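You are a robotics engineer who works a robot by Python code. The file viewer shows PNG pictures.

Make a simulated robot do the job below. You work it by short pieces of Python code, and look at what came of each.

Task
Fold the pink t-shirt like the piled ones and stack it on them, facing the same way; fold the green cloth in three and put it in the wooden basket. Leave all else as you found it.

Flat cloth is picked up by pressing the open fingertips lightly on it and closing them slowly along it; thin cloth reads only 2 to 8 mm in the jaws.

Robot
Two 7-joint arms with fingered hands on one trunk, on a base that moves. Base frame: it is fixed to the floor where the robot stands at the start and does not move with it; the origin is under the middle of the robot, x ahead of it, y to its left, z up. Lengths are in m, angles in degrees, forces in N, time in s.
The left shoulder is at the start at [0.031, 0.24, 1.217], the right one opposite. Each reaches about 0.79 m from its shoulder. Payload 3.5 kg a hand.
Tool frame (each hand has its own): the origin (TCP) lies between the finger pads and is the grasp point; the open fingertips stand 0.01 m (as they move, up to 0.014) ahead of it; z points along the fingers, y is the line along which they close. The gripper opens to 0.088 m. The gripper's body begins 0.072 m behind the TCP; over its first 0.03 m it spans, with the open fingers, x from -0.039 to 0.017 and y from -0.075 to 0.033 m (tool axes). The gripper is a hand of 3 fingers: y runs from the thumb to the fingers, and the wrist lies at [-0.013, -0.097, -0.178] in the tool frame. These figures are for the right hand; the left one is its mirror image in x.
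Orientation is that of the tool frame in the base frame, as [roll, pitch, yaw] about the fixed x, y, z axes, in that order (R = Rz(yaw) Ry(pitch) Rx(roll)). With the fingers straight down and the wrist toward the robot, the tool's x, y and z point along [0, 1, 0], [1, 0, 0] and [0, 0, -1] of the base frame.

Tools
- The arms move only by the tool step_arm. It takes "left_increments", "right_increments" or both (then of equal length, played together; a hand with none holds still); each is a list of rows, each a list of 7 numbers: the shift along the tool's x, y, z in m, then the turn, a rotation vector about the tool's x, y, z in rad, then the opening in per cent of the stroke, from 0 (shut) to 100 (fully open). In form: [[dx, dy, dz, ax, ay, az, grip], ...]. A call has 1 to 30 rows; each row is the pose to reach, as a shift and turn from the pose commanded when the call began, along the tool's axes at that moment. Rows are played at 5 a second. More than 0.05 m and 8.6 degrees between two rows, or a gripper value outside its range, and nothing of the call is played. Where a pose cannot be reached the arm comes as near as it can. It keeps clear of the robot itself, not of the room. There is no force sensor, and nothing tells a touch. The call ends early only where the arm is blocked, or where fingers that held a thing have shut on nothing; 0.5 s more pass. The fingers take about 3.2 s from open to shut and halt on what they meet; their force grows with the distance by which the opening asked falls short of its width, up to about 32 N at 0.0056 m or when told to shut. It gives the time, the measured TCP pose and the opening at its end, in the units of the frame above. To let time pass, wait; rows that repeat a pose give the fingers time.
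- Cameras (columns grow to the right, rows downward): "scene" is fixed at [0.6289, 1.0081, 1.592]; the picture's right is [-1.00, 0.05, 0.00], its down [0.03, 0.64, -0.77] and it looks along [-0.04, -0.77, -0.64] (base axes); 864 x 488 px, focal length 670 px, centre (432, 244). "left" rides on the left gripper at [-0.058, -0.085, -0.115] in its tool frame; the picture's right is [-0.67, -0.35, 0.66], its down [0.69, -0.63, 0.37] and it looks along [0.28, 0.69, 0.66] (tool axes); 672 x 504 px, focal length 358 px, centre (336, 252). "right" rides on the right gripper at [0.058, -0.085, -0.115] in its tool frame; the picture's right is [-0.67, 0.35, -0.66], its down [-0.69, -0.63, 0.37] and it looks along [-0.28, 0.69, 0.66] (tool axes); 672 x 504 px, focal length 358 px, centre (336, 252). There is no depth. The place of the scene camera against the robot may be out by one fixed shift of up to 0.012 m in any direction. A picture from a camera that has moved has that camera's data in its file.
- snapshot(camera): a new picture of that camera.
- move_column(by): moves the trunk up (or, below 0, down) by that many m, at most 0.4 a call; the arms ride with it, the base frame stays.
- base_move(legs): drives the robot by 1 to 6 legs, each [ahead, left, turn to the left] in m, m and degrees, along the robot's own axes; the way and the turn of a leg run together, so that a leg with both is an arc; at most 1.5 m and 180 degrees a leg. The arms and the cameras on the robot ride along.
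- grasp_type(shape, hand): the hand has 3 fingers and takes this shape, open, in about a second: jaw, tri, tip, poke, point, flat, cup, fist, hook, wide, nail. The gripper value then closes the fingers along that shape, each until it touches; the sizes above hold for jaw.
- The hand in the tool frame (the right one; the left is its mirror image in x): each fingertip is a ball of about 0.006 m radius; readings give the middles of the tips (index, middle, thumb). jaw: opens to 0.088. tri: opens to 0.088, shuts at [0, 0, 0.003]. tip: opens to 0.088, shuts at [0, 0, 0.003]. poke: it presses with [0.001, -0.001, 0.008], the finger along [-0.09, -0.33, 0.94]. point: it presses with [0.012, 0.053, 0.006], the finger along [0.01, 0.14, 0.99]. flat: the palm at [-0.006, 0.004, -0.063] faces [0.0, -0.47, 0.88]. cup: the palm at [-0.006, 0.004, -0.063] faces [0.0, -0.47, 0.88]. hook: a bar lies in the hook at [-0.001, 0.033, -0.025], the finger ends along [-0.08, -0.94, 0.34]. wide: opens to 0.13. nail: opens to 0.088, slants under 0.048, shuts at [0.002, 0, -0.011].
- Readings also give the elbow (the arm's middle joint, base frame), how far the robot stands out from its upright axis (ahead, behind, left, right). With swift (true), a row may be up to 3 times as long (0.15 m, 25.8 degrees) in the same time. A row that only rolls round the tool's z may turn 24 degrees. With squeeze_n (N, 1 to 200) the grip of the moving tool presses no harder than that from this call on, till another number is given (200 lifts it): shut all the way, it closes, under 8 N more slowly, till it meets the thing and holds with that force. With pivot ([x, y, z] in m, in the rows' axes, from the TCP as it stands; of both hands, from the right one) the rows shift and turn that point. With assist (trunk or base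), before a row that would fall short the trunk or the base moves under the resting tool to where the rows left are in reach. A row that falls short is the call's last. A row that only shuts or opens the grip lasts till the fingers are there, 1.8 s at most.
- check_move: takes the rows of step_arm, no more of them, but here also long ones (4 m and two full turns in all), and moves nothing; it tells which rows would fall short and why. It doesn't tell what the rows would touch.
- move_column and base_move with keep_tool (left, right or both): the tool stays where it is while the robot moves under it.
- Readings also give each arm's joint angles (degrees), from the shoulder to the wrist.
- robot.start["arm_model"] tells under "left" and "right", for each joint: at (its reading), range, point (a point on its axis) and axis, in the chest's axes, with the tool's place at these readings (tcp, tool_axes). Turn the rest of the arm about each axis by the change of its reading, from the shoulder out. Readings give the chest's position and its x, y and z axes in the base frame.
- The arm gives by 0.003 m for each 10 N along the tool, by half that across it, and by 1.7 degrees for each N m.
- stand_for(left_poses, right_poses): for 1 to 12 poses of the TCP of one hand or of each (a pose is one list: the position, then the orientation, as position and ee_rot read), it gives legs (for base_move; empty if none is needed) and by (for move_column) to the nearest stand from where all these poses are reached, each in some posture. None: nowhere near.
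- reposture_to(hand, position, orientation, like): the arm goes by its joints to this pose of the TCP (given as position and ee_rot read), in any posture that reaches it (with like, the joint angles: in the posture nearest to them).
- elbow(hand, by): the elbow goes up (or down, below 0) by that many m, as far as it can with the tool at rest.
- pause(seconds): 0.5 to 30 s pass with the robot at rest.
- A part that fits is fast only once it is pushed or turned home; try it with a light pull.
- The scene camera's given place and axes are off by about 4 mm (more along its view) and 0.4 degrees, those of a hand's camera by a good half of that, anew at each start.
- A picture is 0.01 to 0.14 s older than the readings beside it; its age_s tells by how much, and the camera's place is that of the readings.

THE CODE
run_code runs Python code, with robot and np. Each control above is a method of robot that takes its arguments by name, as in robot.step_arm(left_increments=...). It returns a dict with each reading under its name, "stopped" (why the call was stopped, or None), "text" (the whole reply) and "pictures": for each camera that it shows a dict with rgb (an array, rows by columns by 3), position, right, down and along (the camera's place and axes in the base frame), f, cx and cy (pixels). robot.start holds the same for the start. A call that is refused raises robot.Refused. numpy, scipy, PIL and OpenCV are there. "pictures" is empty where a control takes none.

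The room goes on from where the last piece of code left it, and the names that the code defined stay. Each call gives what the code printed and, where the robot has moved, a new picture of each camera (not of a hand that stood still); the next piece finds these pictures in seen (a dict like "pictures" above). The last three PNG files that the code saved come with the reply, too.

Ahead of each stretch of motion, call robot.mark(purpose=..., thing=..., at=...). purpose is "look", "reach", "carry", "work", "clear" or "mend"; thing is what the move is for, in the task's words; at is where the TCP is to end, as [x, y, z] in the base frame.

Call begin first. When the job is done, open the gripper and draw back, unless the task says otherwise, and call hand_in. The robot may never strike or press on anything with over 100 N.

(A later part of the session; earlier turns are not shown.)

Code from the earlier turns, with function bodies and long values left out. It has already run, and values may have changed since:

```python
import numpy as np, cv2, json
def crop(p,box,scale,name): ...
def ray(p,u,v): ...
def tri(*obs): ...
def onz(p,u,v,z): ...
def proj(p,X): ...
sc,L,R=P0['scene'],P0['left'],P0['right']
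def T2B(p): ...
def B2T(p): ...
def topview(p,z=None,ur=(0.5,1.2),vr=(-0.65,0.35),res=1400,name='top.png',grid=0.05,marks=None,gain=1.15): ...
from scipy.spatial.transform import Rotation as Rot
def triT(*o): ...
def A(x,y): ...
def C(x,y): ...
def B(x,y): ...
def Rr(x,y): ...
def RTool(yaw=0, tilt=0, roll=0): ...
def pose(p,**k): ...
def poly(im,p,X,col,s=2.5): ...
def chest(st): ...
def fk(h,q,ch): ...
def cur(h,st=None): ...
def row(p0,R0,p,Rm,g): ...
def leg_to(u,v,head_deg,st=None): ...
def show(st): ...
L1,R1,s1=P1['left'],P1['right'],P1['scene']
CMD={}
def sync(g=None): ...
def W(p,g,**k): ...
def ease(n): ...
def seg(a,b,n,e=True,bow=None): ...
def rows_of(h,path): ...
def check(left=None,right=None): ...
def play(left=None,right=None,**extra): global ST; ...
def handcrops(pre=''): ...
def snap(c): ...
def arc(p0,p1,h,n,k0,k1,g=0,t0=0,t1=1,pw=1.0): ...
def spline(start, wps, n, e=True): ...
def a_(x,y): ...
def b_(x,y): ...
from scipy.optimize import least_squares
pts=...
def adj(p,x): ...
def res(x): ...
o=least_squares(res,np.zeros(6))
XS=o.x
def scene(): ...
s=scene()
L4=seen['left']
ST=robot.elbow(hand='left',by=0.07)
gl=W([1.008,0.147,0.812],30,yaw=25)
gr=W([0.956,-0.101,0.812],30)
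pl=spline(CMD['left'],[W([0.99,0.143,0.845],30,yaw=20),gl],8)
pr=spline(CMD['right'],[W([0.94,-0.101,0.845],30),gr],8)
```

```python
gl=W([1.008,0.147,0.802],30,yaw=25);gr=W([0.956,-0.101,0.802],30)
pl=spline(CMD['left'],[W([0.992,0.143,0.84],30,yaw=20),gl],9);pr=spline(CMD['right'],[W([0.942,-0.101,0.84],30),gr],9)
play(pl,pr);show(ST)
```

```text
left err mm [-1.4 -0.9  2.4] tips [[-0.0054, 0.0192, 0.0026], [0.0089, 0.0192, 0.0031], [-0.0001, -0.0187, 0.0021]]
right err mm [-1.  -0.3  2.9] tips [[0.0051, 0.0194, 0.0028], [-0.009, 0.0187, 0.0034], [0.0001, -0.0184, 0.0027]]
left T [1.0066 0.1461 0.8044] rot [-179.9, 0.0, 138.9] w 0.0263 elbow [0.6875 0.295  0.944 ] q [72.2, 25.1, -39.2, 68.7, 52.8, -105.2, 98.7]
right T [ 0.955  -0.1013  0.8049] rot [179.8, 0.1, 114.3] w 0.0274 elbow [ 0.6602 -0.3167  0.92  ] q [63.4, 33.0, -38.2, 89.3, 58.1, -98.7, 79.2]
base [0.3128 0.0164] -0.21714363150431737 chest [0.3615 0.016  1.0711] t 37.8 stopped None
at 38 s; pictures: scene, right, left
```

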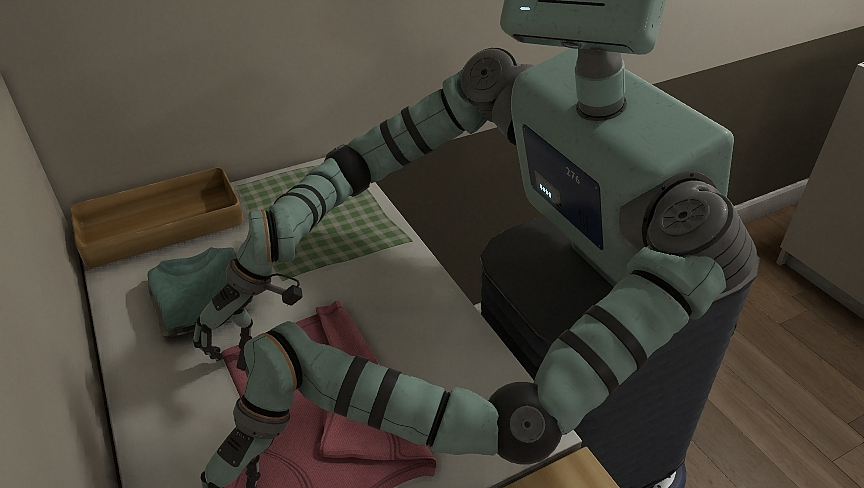

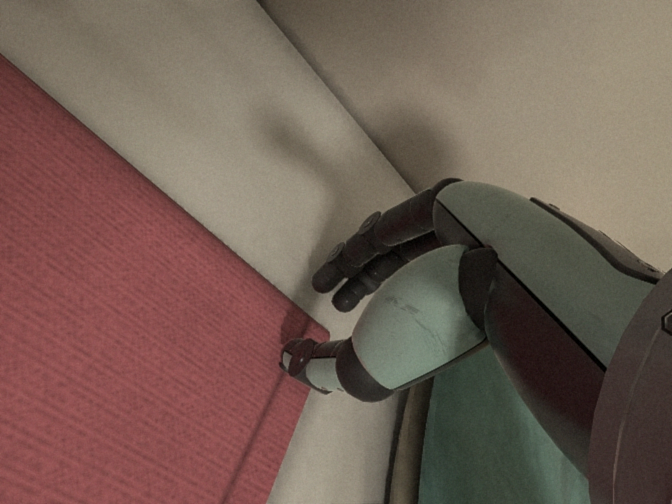

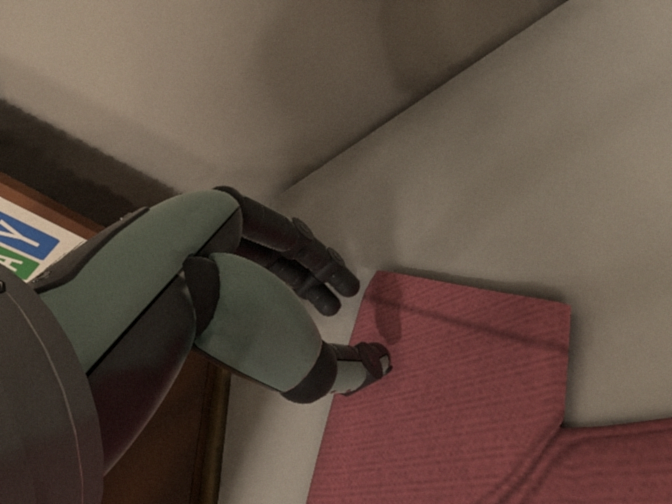

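```python
def tipsT(h):
    p,Rm=cur(h);return [B2T(p+Rm@np.array(t)) for t in ST[h+'_fingertips']]
def tiptop(h,name,z=0.783,rad=0.09,res=4000,pic=None):
    c=B2T(ST[h+'_position']);pic=pic or snap(h)
    return topview(pic,z=z,ur=(c[0]-rad,c[0]+rad),vr=(c[1]-rad,c[1]+rad),res=res,name=name,grid=0.02,marks=tipsT(h))
tiptop('left','a.png');tiptop('right','b.png');
```

```text
at 38 s; pictures: a.png, b.png
```

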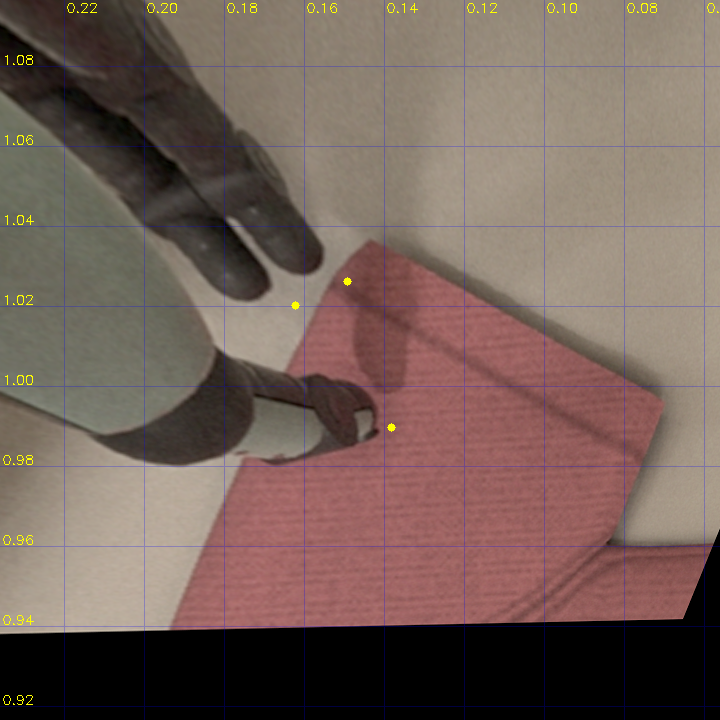

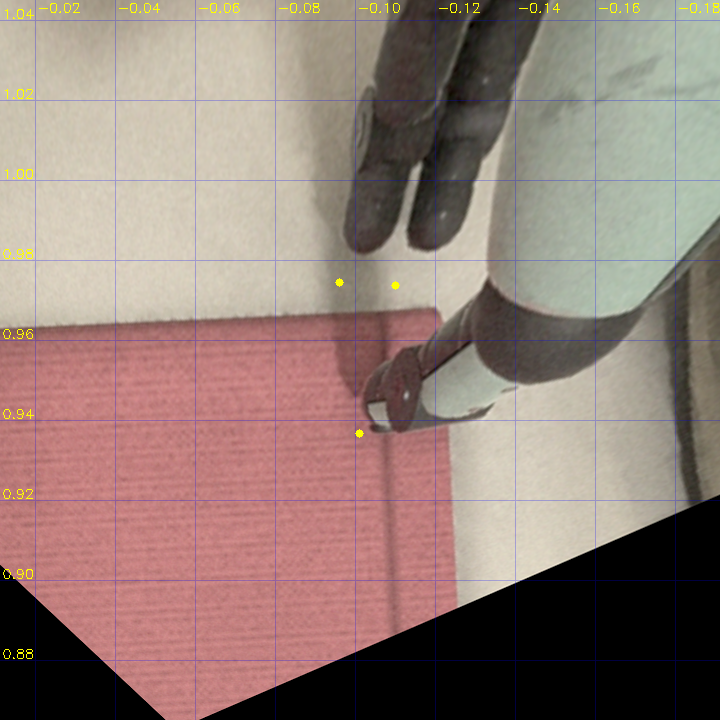

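```python
robot.mark(purpose='work',thing='pink t-shirt',at=list(T2B([0.992,0.147,0.79])))
pl=spline(CMD['left'],[W([1.008,0.154,0.793],30,yaw=25),W([1.008,0.154,0.785],30,yaw=25)],4)
pr=seg(CMD['right'],W([0.956,-0.101,0.785],30),4)
d=np.array([np.cos(np.radians(25)),np.sin(np.radians(25)),0])
gl=W(np.array([1.008,0.154,0.785])-0.017*d,0,yaw=25);gr=W([0.939,-0.101,0.785],0)
pl+=[pl[-1]]+seg(pl[-1],gl,8,e=False)+[gl];pr+=[pr[-1]]+seg(pr[-1],gr,8,e=False)+[gr]
play(pl,pr);show(ST)
handcrops();topview(scene(),z=0.786,ur=(0.7,1.1),vr=(-0.2,0.3),res=2000,name='c.png');
```

```text
left err mm [-1.5 -0.1  4. ] tips [[-0.006, 0.004, 0.0015], [0.0082, 0.0073, 0.0023], [0.0018, 0.0031, -0.0017]]
right err mm [-2.2 -0.3  4.3] tips [[0.0048, 0.0074, 0.0025], [-0.0067, 0.0063, 0.0024], [0.0014, -0.0044, 0.0003]]
left T [0.9911 0.1468 0.789 ] rot [180.0, -0.1, 139.0] w 0.003 elbow [0.6795 0.304  0.932 ] q [69.2, 25.9, -40.5, 72.6, 52.3, -105.8, 101.2]
right T [ 0.9368 -0.1013  0.7893] rot [179.6, 0.0, 114.2] w 0.0063 elbow [ 0.6475 -0.323   0.908 ] q [60.0, 33.4, -38.9, 92.9, 56.0, -98.7, 81.1]
base [0.3128 0.0164] -0.21714363150431737 chest [0.3597 0.0162 1.0722] t 41.1 stopped None
at 42 s; pictures: scene, right, left, a.png, b.png, c.png
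```

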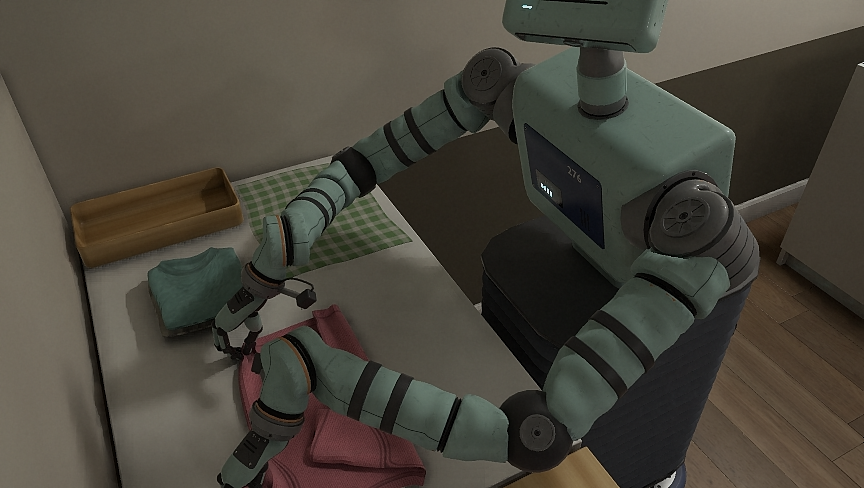

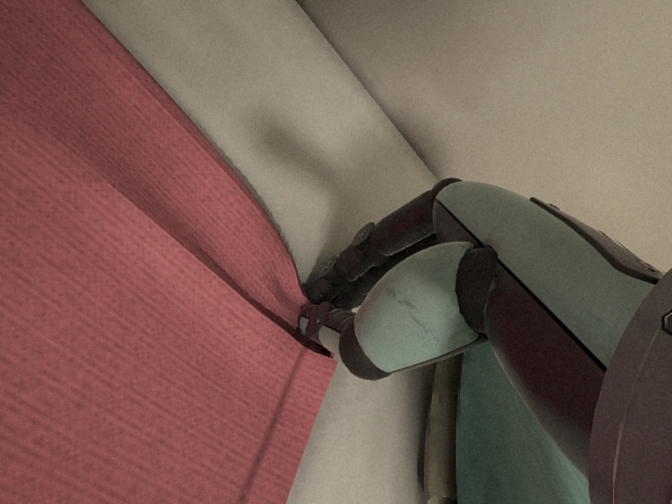

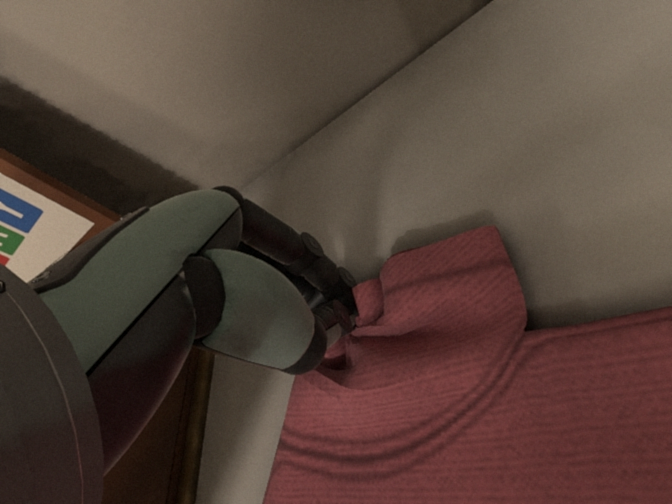

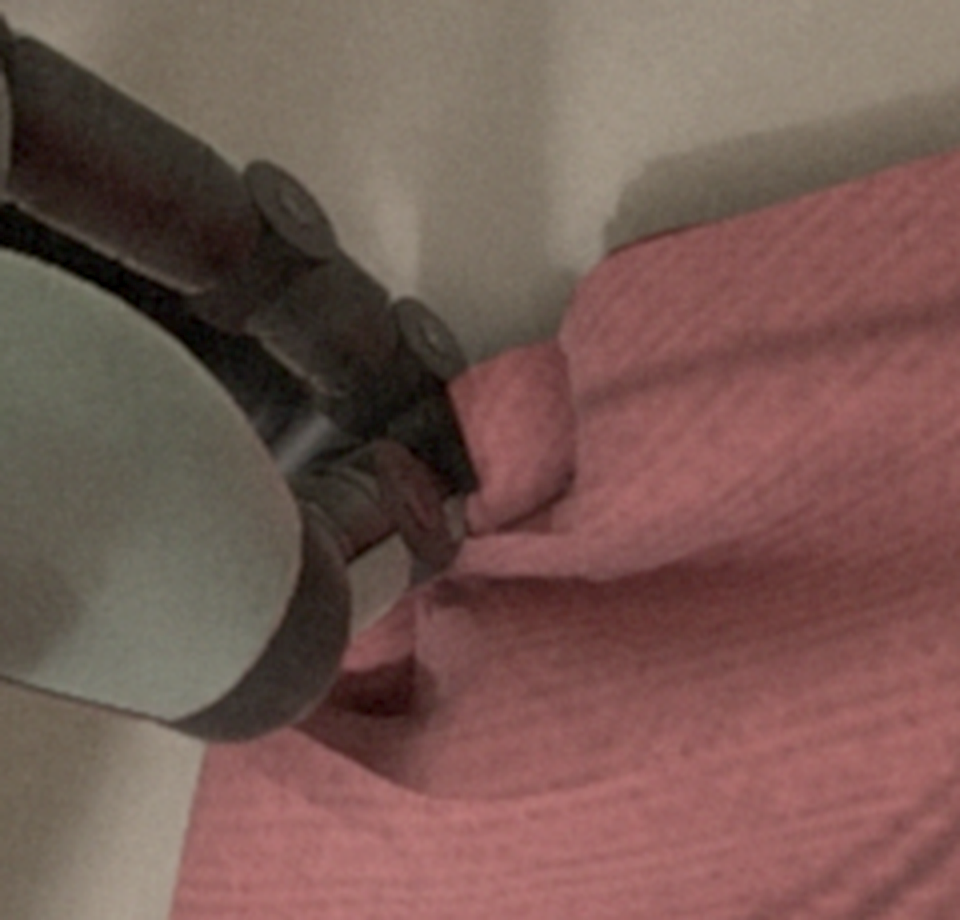

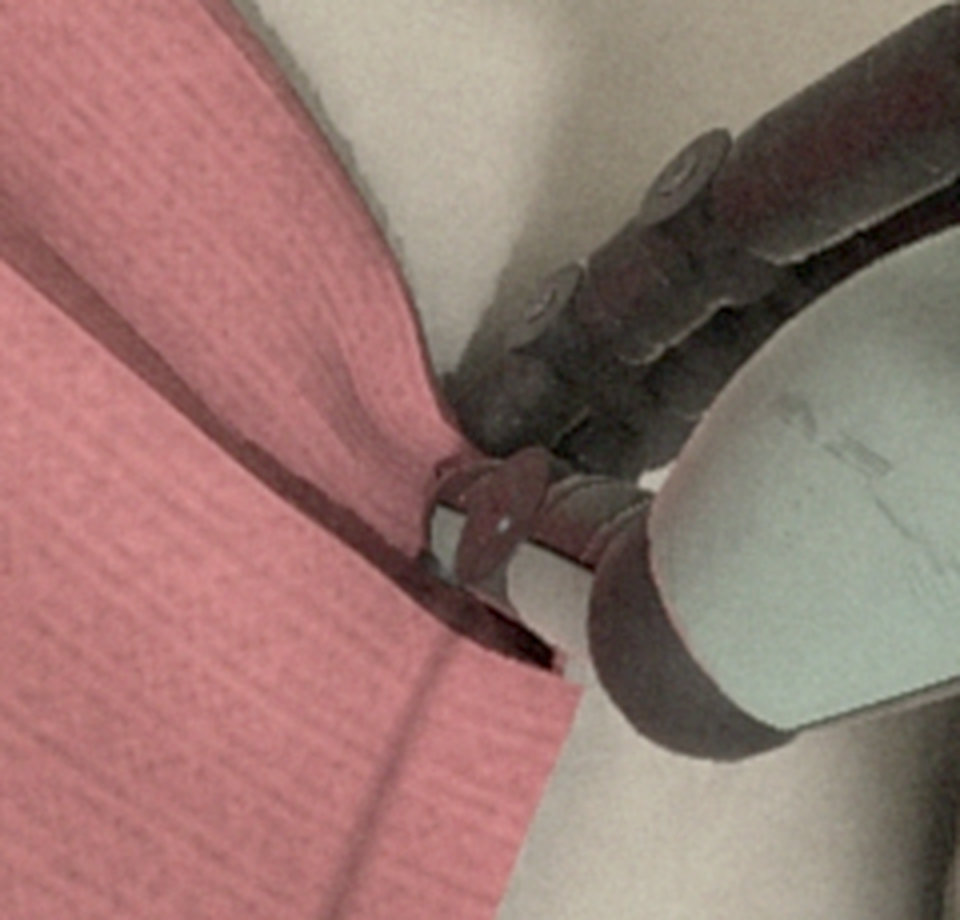

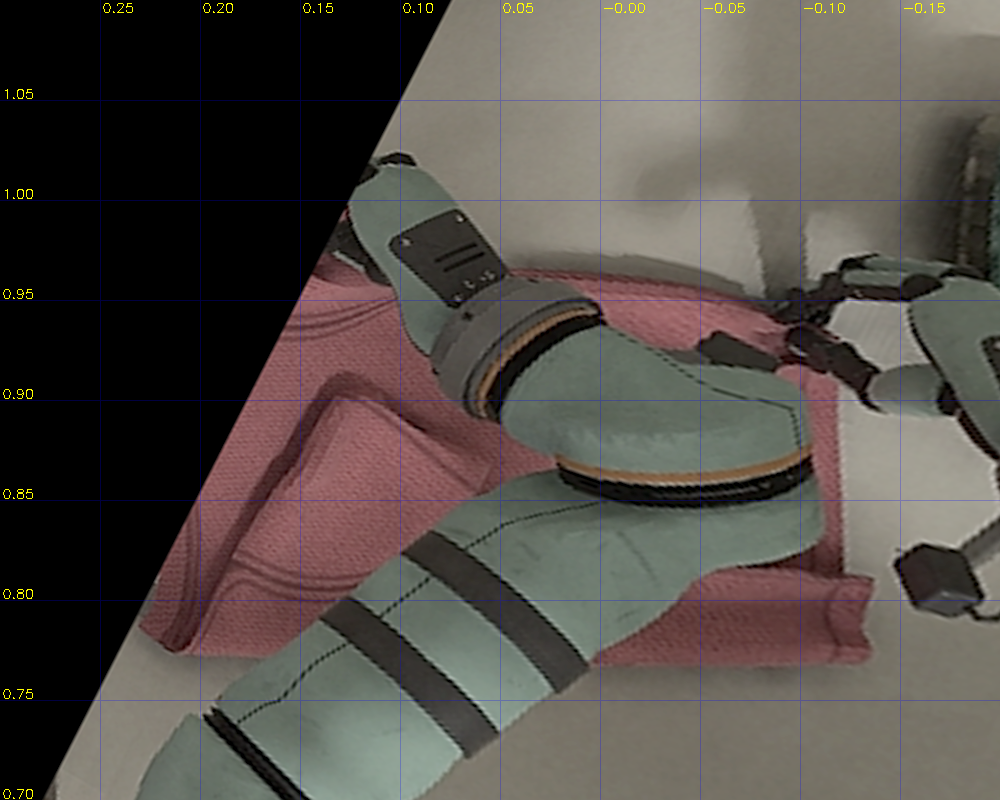

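```python
pl=arc([0.992,0.147,0.788],[0.826,0.155,0.808],0.085,18,dict(yaw=25),dict(yaw=-20,tilt=20))
pr=arc([0.939,-0.101,0.788],[0.889,-0.101,0.802],0.034,18,{},dict(tilt=28))
t=check(pl,pr)
if 'every row' in t:
    robot.mark(purpose='work',thing='pink t-shirt',at=list(pl[-1][0]))
    play(pl[:11],pr[:11]);show(ST)
```

```text
every row is in reach
STOPPED t: 44.1
left_position: [0.7432, 0.5006, 0.8843]
left_ee_rot: [167.9, 2.0, 112.1]
left_gripper_width: 0.0
left_shape: jaw
left_fingertips: [[-0.0071, 0.0009, -0.0008], [0.0098, 0.0002, 0.0022], [0.0008, 0.0089, -0.0005]]
left_joint angles: [56.8, 44.0, -33.6, 119.6, 60.6, -109.7, 92.6]
left_elbow: [0.407, 0.631, 0.924]
right_position: [0.8665, 0.2792, 0.8319]
right_ee_rot: [163.0, 0.1, 114.3]
right_gripper_width: 0.0048
right_shape: jaw
right_fingertips: [[0.005, 0.0081, 0.0031], [-0.0067, 0.0063, 0.0024], [0.0014, -0.0044, 0.0003]]
right_joint angles: [52.9, 37.4, -39.3, 113.0, 40.6, -100.6, 89.6]
right_elbow: [0.709, -0.066, 0.89]
left joints allow a turn about the tool's z of: [300.0, -40.0]
right joints allow a turn about the tool's z of: [90.0, -300.0]
trunk travel left (down, up): [-0.154, 0.3]
robot x, y, heading: [0.2785, 0.1433, 24.0]
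stands out: [0.62, 0.25, 0.47, 0.44]
chest position: [0.3214, 0.1628, 1.0719]
chest axes: [[0.886, 0.3975, -0.2388], [-0.4094, 0.9123, -0.0004], [0.2177, 0.0981, 0.9711]]
stopped in row 11 (left hand): the held thing left the tool; the commanded pose is now the measured one
left T [0.8831 0.1517 0.8843] rot [167.9, 2.0, 112.1] w 0.0 elbow [0.63   0.4085 0.924 ] q [56.8, 44.0, -33.6, 119.6, 60.6, -109.7, 92.6]
right T [ 0.9048 -0.1008  0.8319] rot [163.0, 0.1, 114.3] w 0.0048 elbow [ 0.6195 -0.351   0.89  ] q [52.9, 37.4, -39.3, 113.0, 40.6, -100.6, 89.6]
base [0.3128 0.0164] -0.21714363150431737 chest [0.3599 0.0166 1.0719] t 44.1 stopped stopped in row 11 (left hand): the held thing left the tool; the commanded pose is now the measured one
at 44 s; pictures: scene, right, left
```

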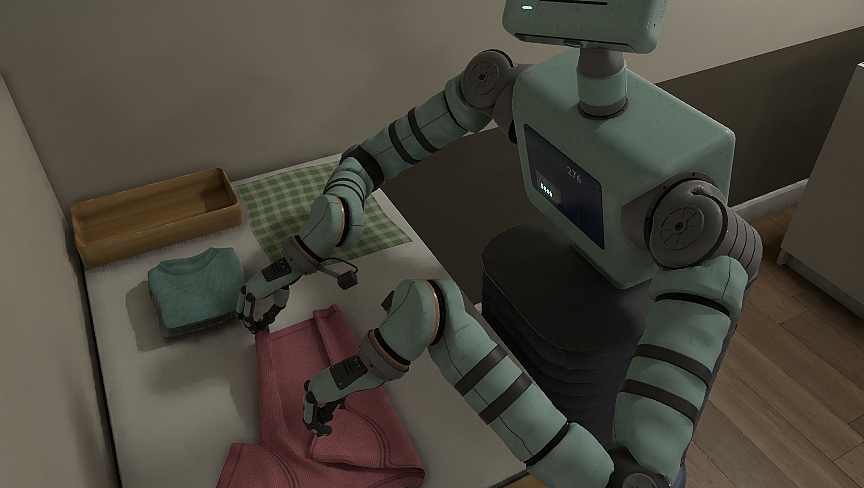

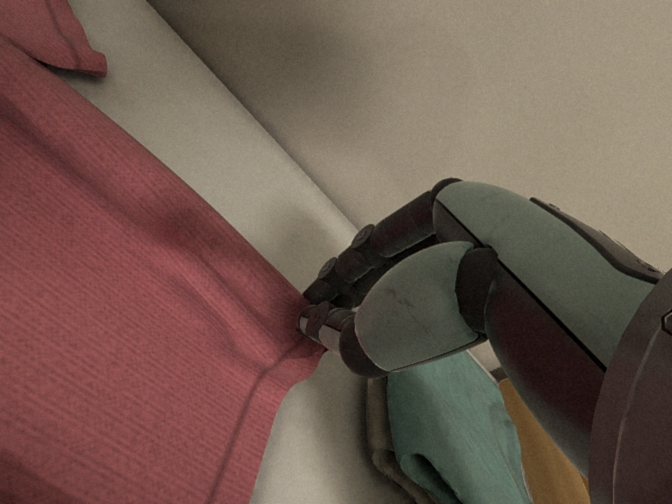

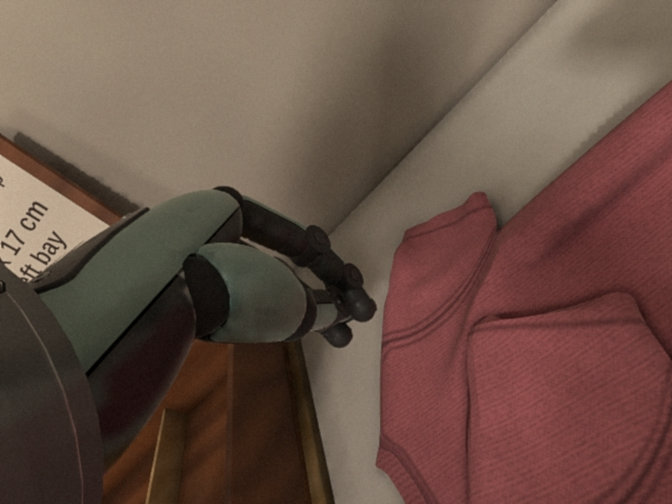

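```python
L5=seen['left'];R5=seen['right'];s5=scene()
topview(L5,z=0.785,ur=(0.75,1.1),vr=(-0.05,0.28),res=3000,name='a.png',grid=0.02)
topview(s5,z=0.786,ur=(0.7,1.1),vr=(-0.2,0.3),res=2000,name='b.png');
crop(L5,(360,170,560,400),5,'c.png')
```

```text
at 44 s; pictures: a.png, b.png, c.png
```

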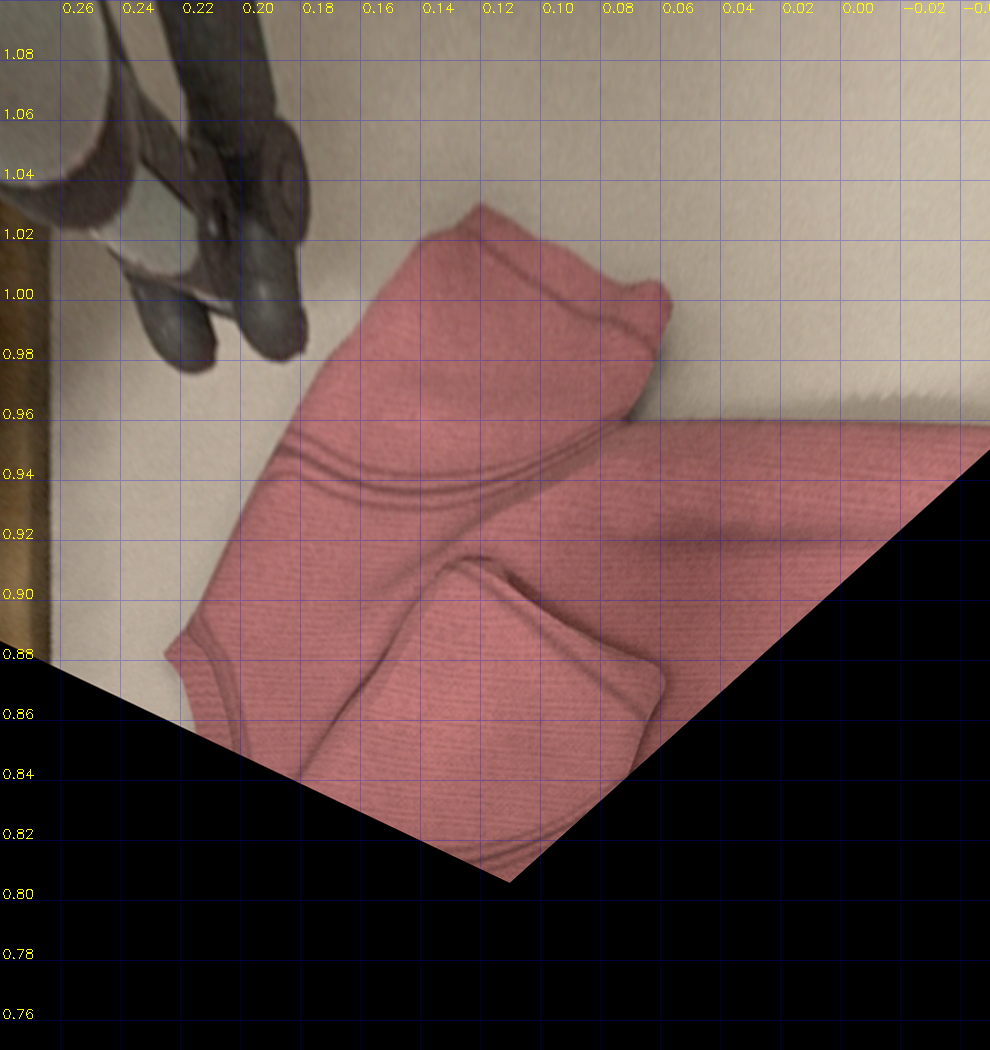

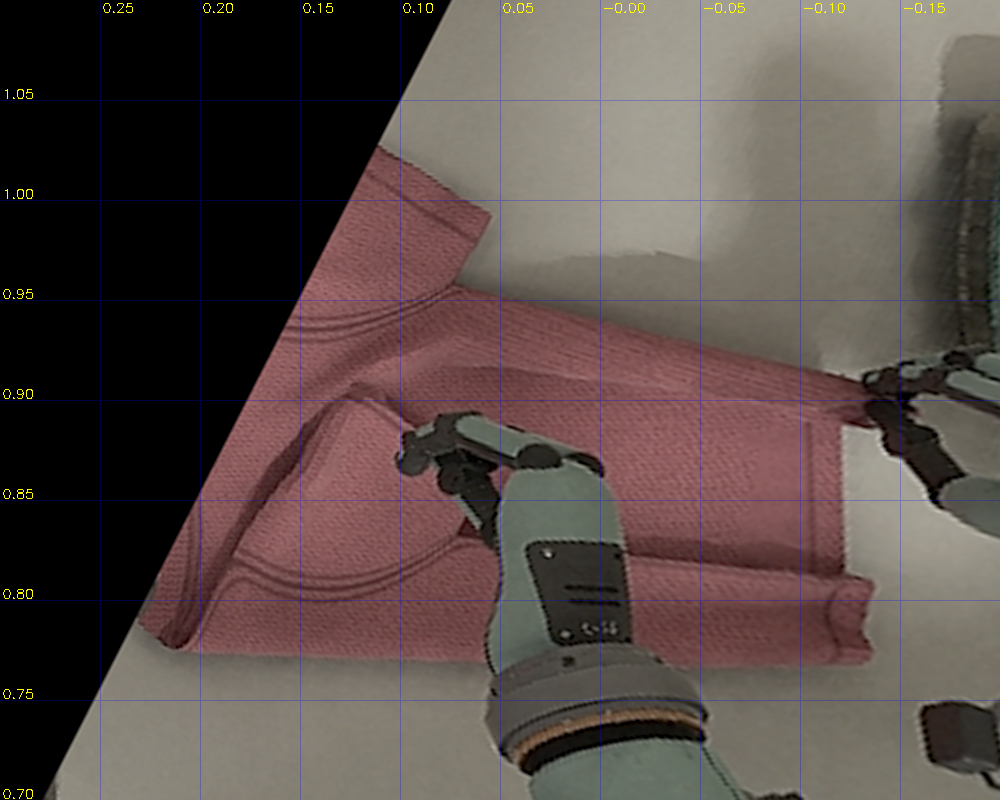

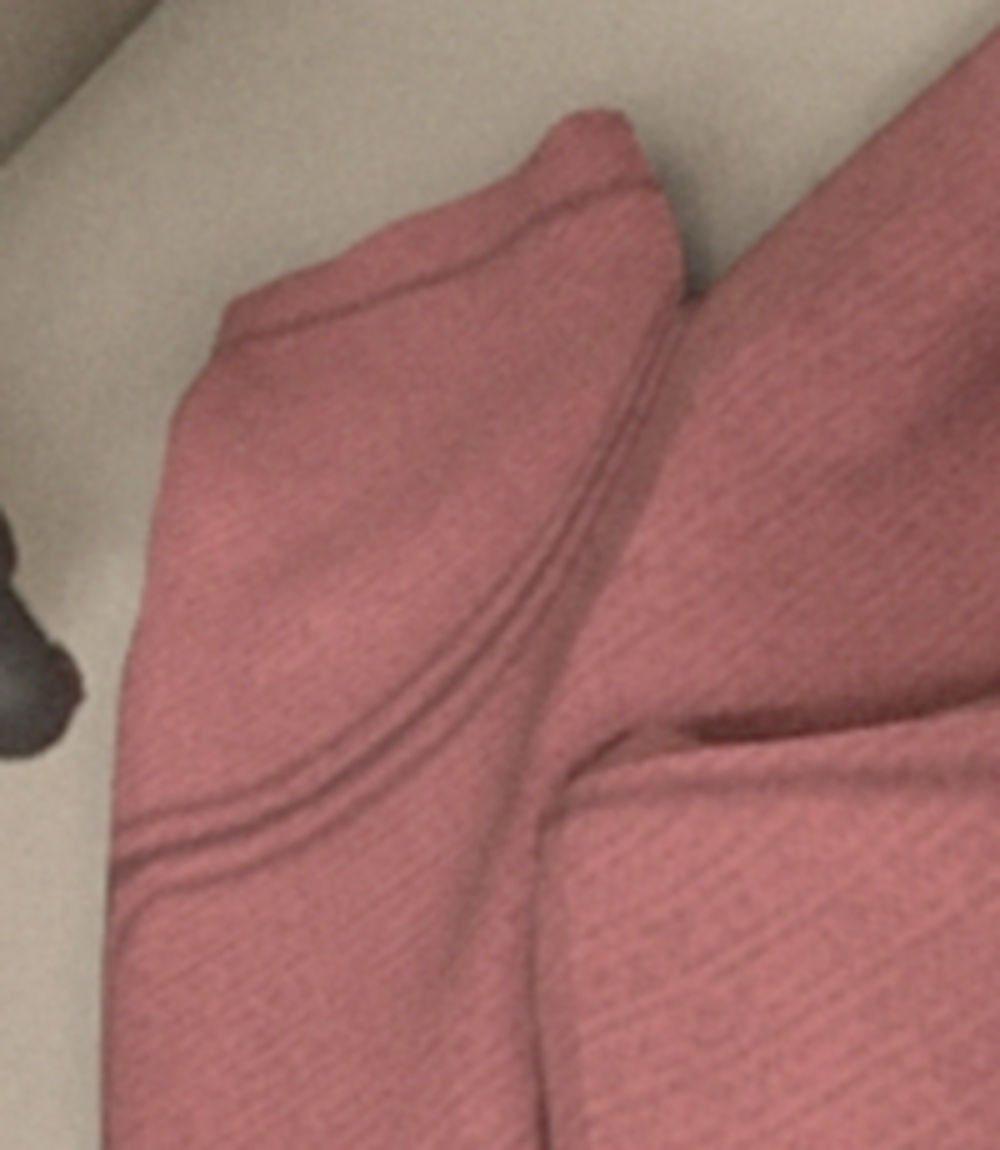

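```python
robot.mark(purpose='mend',thing='pink t-shirt',at=list(T2B([0.992,0.146,0.79])))
pl=spline(CMD['left'],[W([0.95,0.148,0.865],28,yaw=18,tilt=4),W([0.99,0.146,0.825],36,yaw=29),W([0.993,0.146,0.80],36,yaw=30),W([0.993,0.146,0.786],36,yaw=30)],13)
play(pl);show(ST);tiptop('left','a.png');
```

```text
left err mm [-0.1 -0.7  4.2] tips [[-0.0048, 0.0217, 0.003], [0.0095, 0.0222, 0.0036], [0.0003, -0.0215, 0.0022]]
left T [0.9929 0.1453 0.7902] rot [-179.8, -0.2, 144.0] w 0.0318 elbow [0.6827 0.2916 0.934 ] q [70.5, 23.9, -39.9, 69.4, 52.1, -109.0, 106.1]
right T [ 0.9042 -0.1016  0.8319] rot [163.0, 0.1, 114.3] w 0.0048 elbow [ 0.6195 -0.351   0.89  ] q [52.9, 37.3, -39.4, 112.8, 40.6, -100.5, 89.6]
base [0.3128 0.0164] -0.21714363150431737 chest [0.3588 0.0156 1.0722] t 47.4 stopped None
at 47 s; pictures: scene, left, a.png
```

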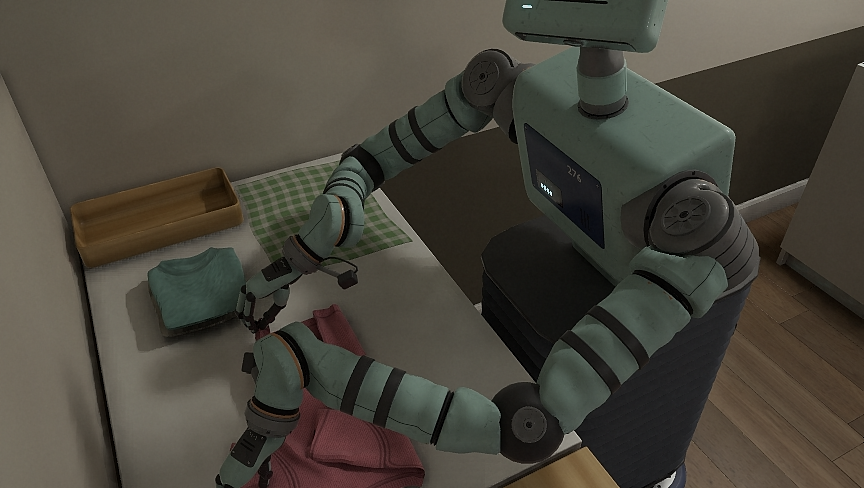

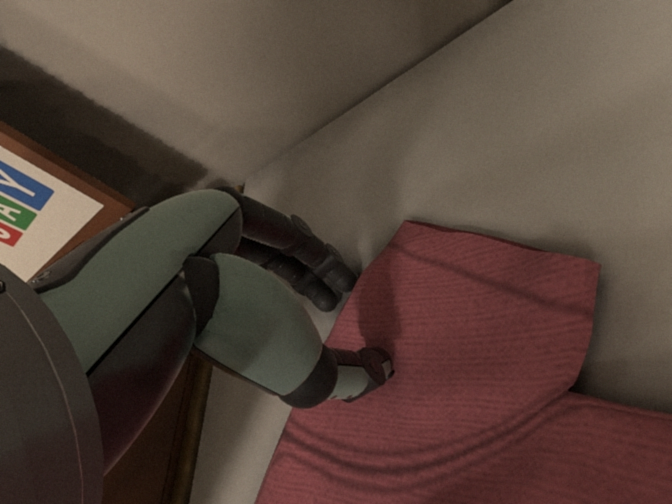

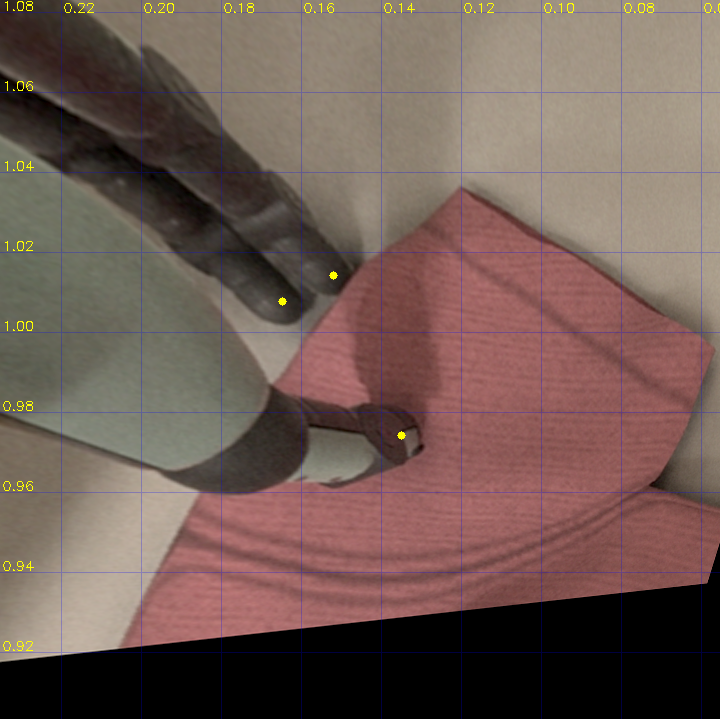

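```python
d=np.array([np.cos(np.radians(30)),np.sin(np.radians(30)),0])
gl=W(np.array([0.993,0.146,0.787])-0.006*d,0,yaw=30)
pl=seg(CMD['left'],gl,9,e=False)+[gl,gl]
play(pl,squeeze_n=14);show(ST);a=snap('left');crop(a,(240,190,480,420),4,'a.png')
topview(scene(),z=0.786,ur=(0.7,1.1),vr=(-0.2,0.3),res=2000,name='b.png');
```

```text
left err mm [ 1.  -0.5  2.1] tips [[-0.0058, 0.0092, 0.0015], [0.0089, 0.0063, 0.0012], [-0.0007, -0.0035, 0.0001]]
left T [0.9888 0.1425 0.7891] rot [-180.0, -0.2, 144.0] w 0.0092 elbow [0.6817 0.2943 0.933 ] q [70.3, 24.3, -41.0, 71.1, 53.0, -110.2, 108.0]
right T [ 0.9051 -0.1014  0.8316] rot [163.0, 0.1, 114.3] w 0.0048 elbow [ 0.6195 -0.351   0.89  ] q [52.9, 37.3, -39.3, 112.9, 40.6, -100.6, 89.6]
base [0.3128 0.0164] -0.21714363150431737 chest [0.3602 0.0158 1.072 ] t 50.8 stopped None
at 51 s; pictures: scene, left, a.png, b.png
```

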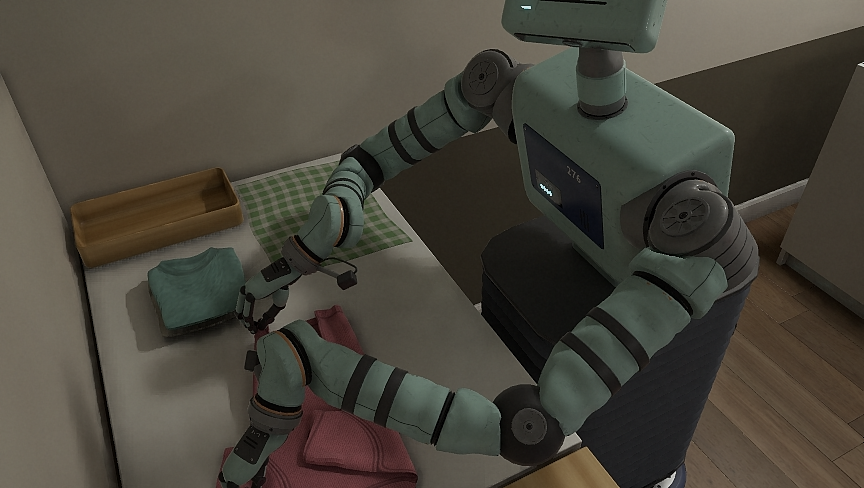

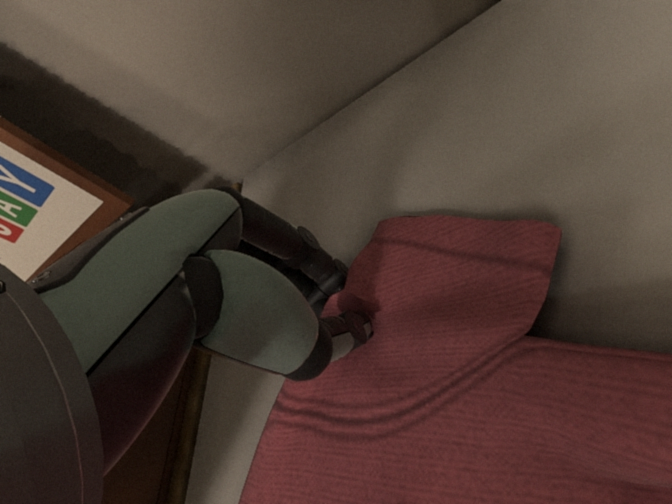

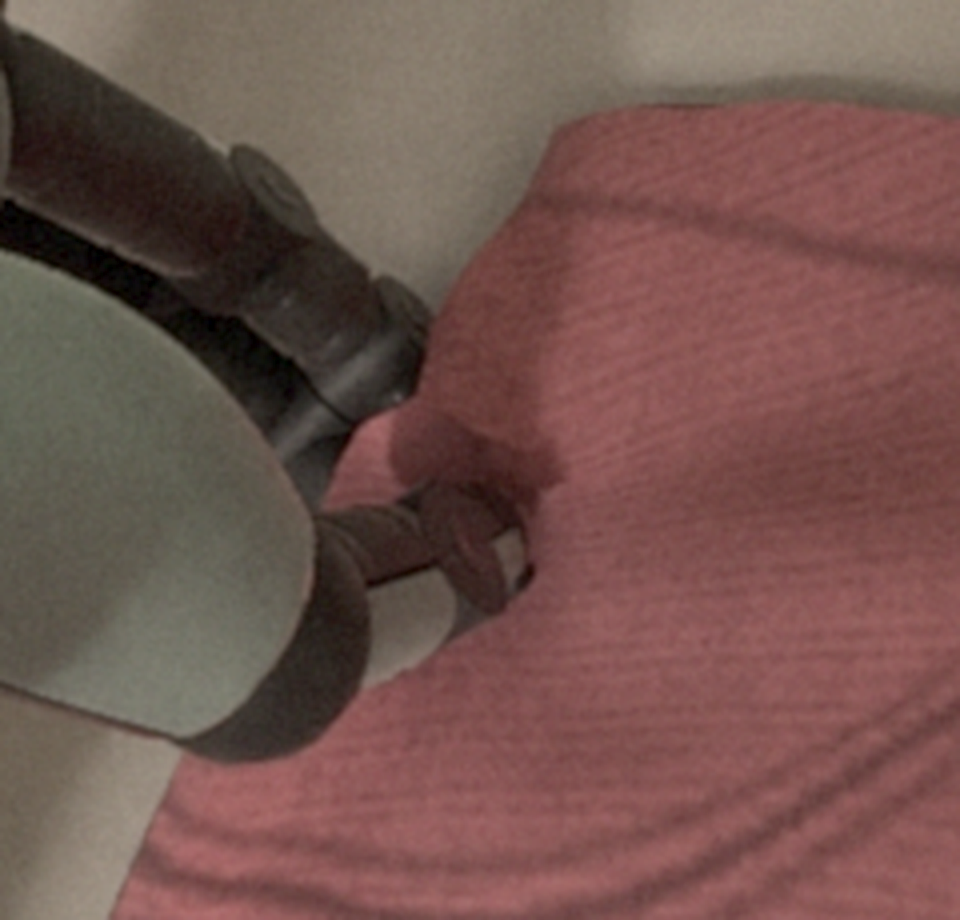

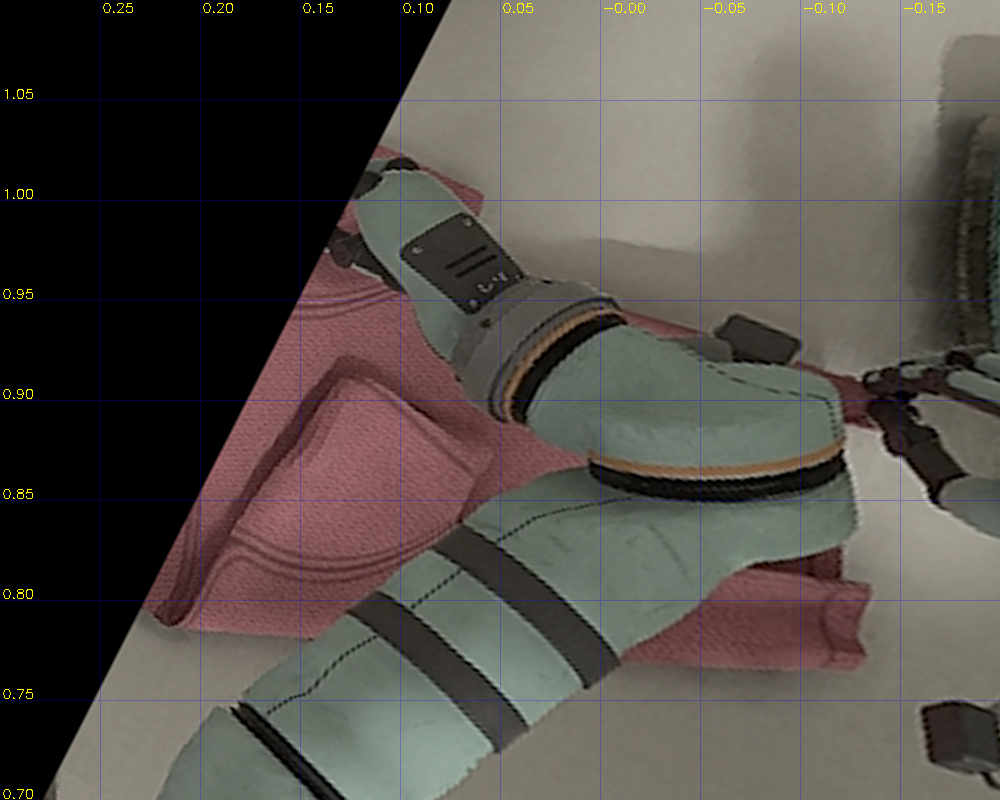

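```python
robot.mark(purpose='work',thing='pink t-shirt',at=list(T2B([0.86,0.148,0.81])))
pl=arc([0.988,0.143,0.789],[0.858,0.148,0.810],0.062,18,dict(yaw=30),dict(yaw=-12,tilt=28))
t=check(pl)
if 'every row' in t:
    play(pl[:11]);show(ST)
```

```text
every row is in reach
left err mm [-0.4  0.  -0.6] tips [[-0.0058, 0.0092, 0.0015], [0.0089, 0.0063, 0.0012], [-0.0008, -0.0022, 0.0006]]
left T [0.9019 0.1463 0.8605] rot [163.0, 2.3, 118.5] w 0.0092 elbow [0.6313 0.3992 0.918 ] q [57.1, 42.3, -40.7, 116.2, 47.8, -106.5, 100.0]
right T [ 0.905  -0.1009  0.8317] rot [163.0, 0.1, 114.3] w 0.0048 elbow [ 0.6195 -0.351   0.89  ] q [52.9, 37.4, -39.4, 112.9, 40.6, -100.5, 89.6]
base [0.3128 0.0164] -0.21714363150431737 chest [0.3599 0.0165 1.0723] t 53.4 stopped None
at 53 s; pictures: scene, left
```

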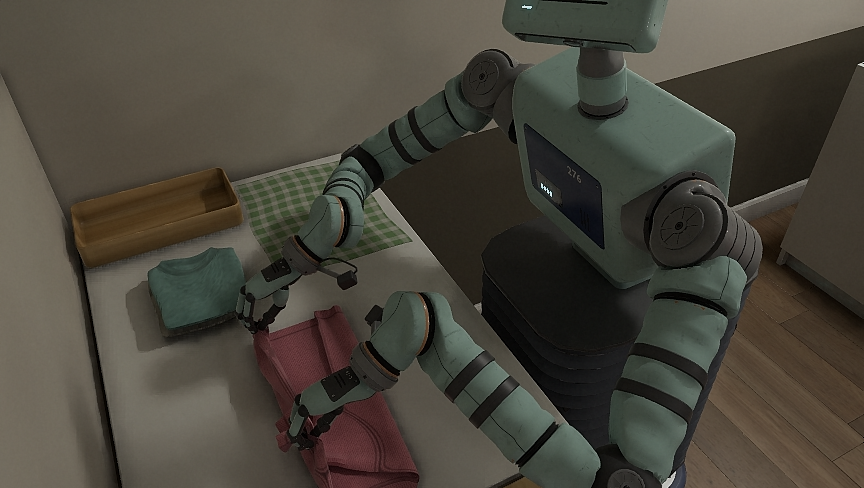

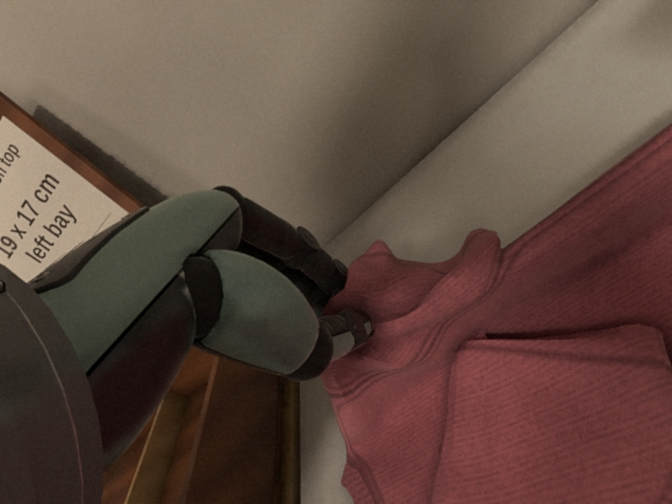

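```python
pl=spline(CMD['left'],[W([0.873,0.147,0.842],0,yaw=-5,tilt=23),W([0.856,0.148,0.812],0,yaw=-12,tilt=28)],9)
pr=spline(CMD['right'],[W([0.891,-0.101,0.821],0,tilt=23),W([0.882,-0.101,0.804],0,tilt=27)],9)
t=check(pl,pr)
if 'every row' in t:
    play(pl,pr);show(ST);s=scene();crop(s,(200,270,500,488),4,'a.png');topview(s,z=0.79,ur=(0.7,1.1),vr=(-0.2,0.3),res=2000,name='b.png');
```

```text
every row is in reach
left err mm [-0.7 -0.1 -0.3] tips [[-0.0058, 0.0093, 0.0013], [0.0089, 0.0063, 0.0012], [-0.0014, -0.0026, 0.0002]]
right err mm [0.1 0.3 0.2] tips [[0.005, 0.0081, 0.0031], [-0.0067, 0.0063, 0.0024], [0.0014, -0.0044, 0.0003]]
left T [0.8553 0.1479 0.8117] rot [152.1, -0.1, 102.3] w 0.0092 elbow [0.5726 0.4564 0.909 ] q [44.9, 53.1, -49.2, 126.0, 20.4, -77.2, 91.1]
right T [ 0.8821 -0.1007  0.8042] rot [153.1, 0.1, 114.2] w 0.0048 elbow [ 0.5857 -0.3654  0.866 ] q [45.1, 38.6, -45.3, 117.9, 20.0, -92.7, 93.9]
base [0.3128 0.0164] -0.21714363150431737 chest [0.3598 0.0166 1.072 ] t 55.8 stopped None
at 56 s; pictures: scene, right, left, a.png, b.png
```

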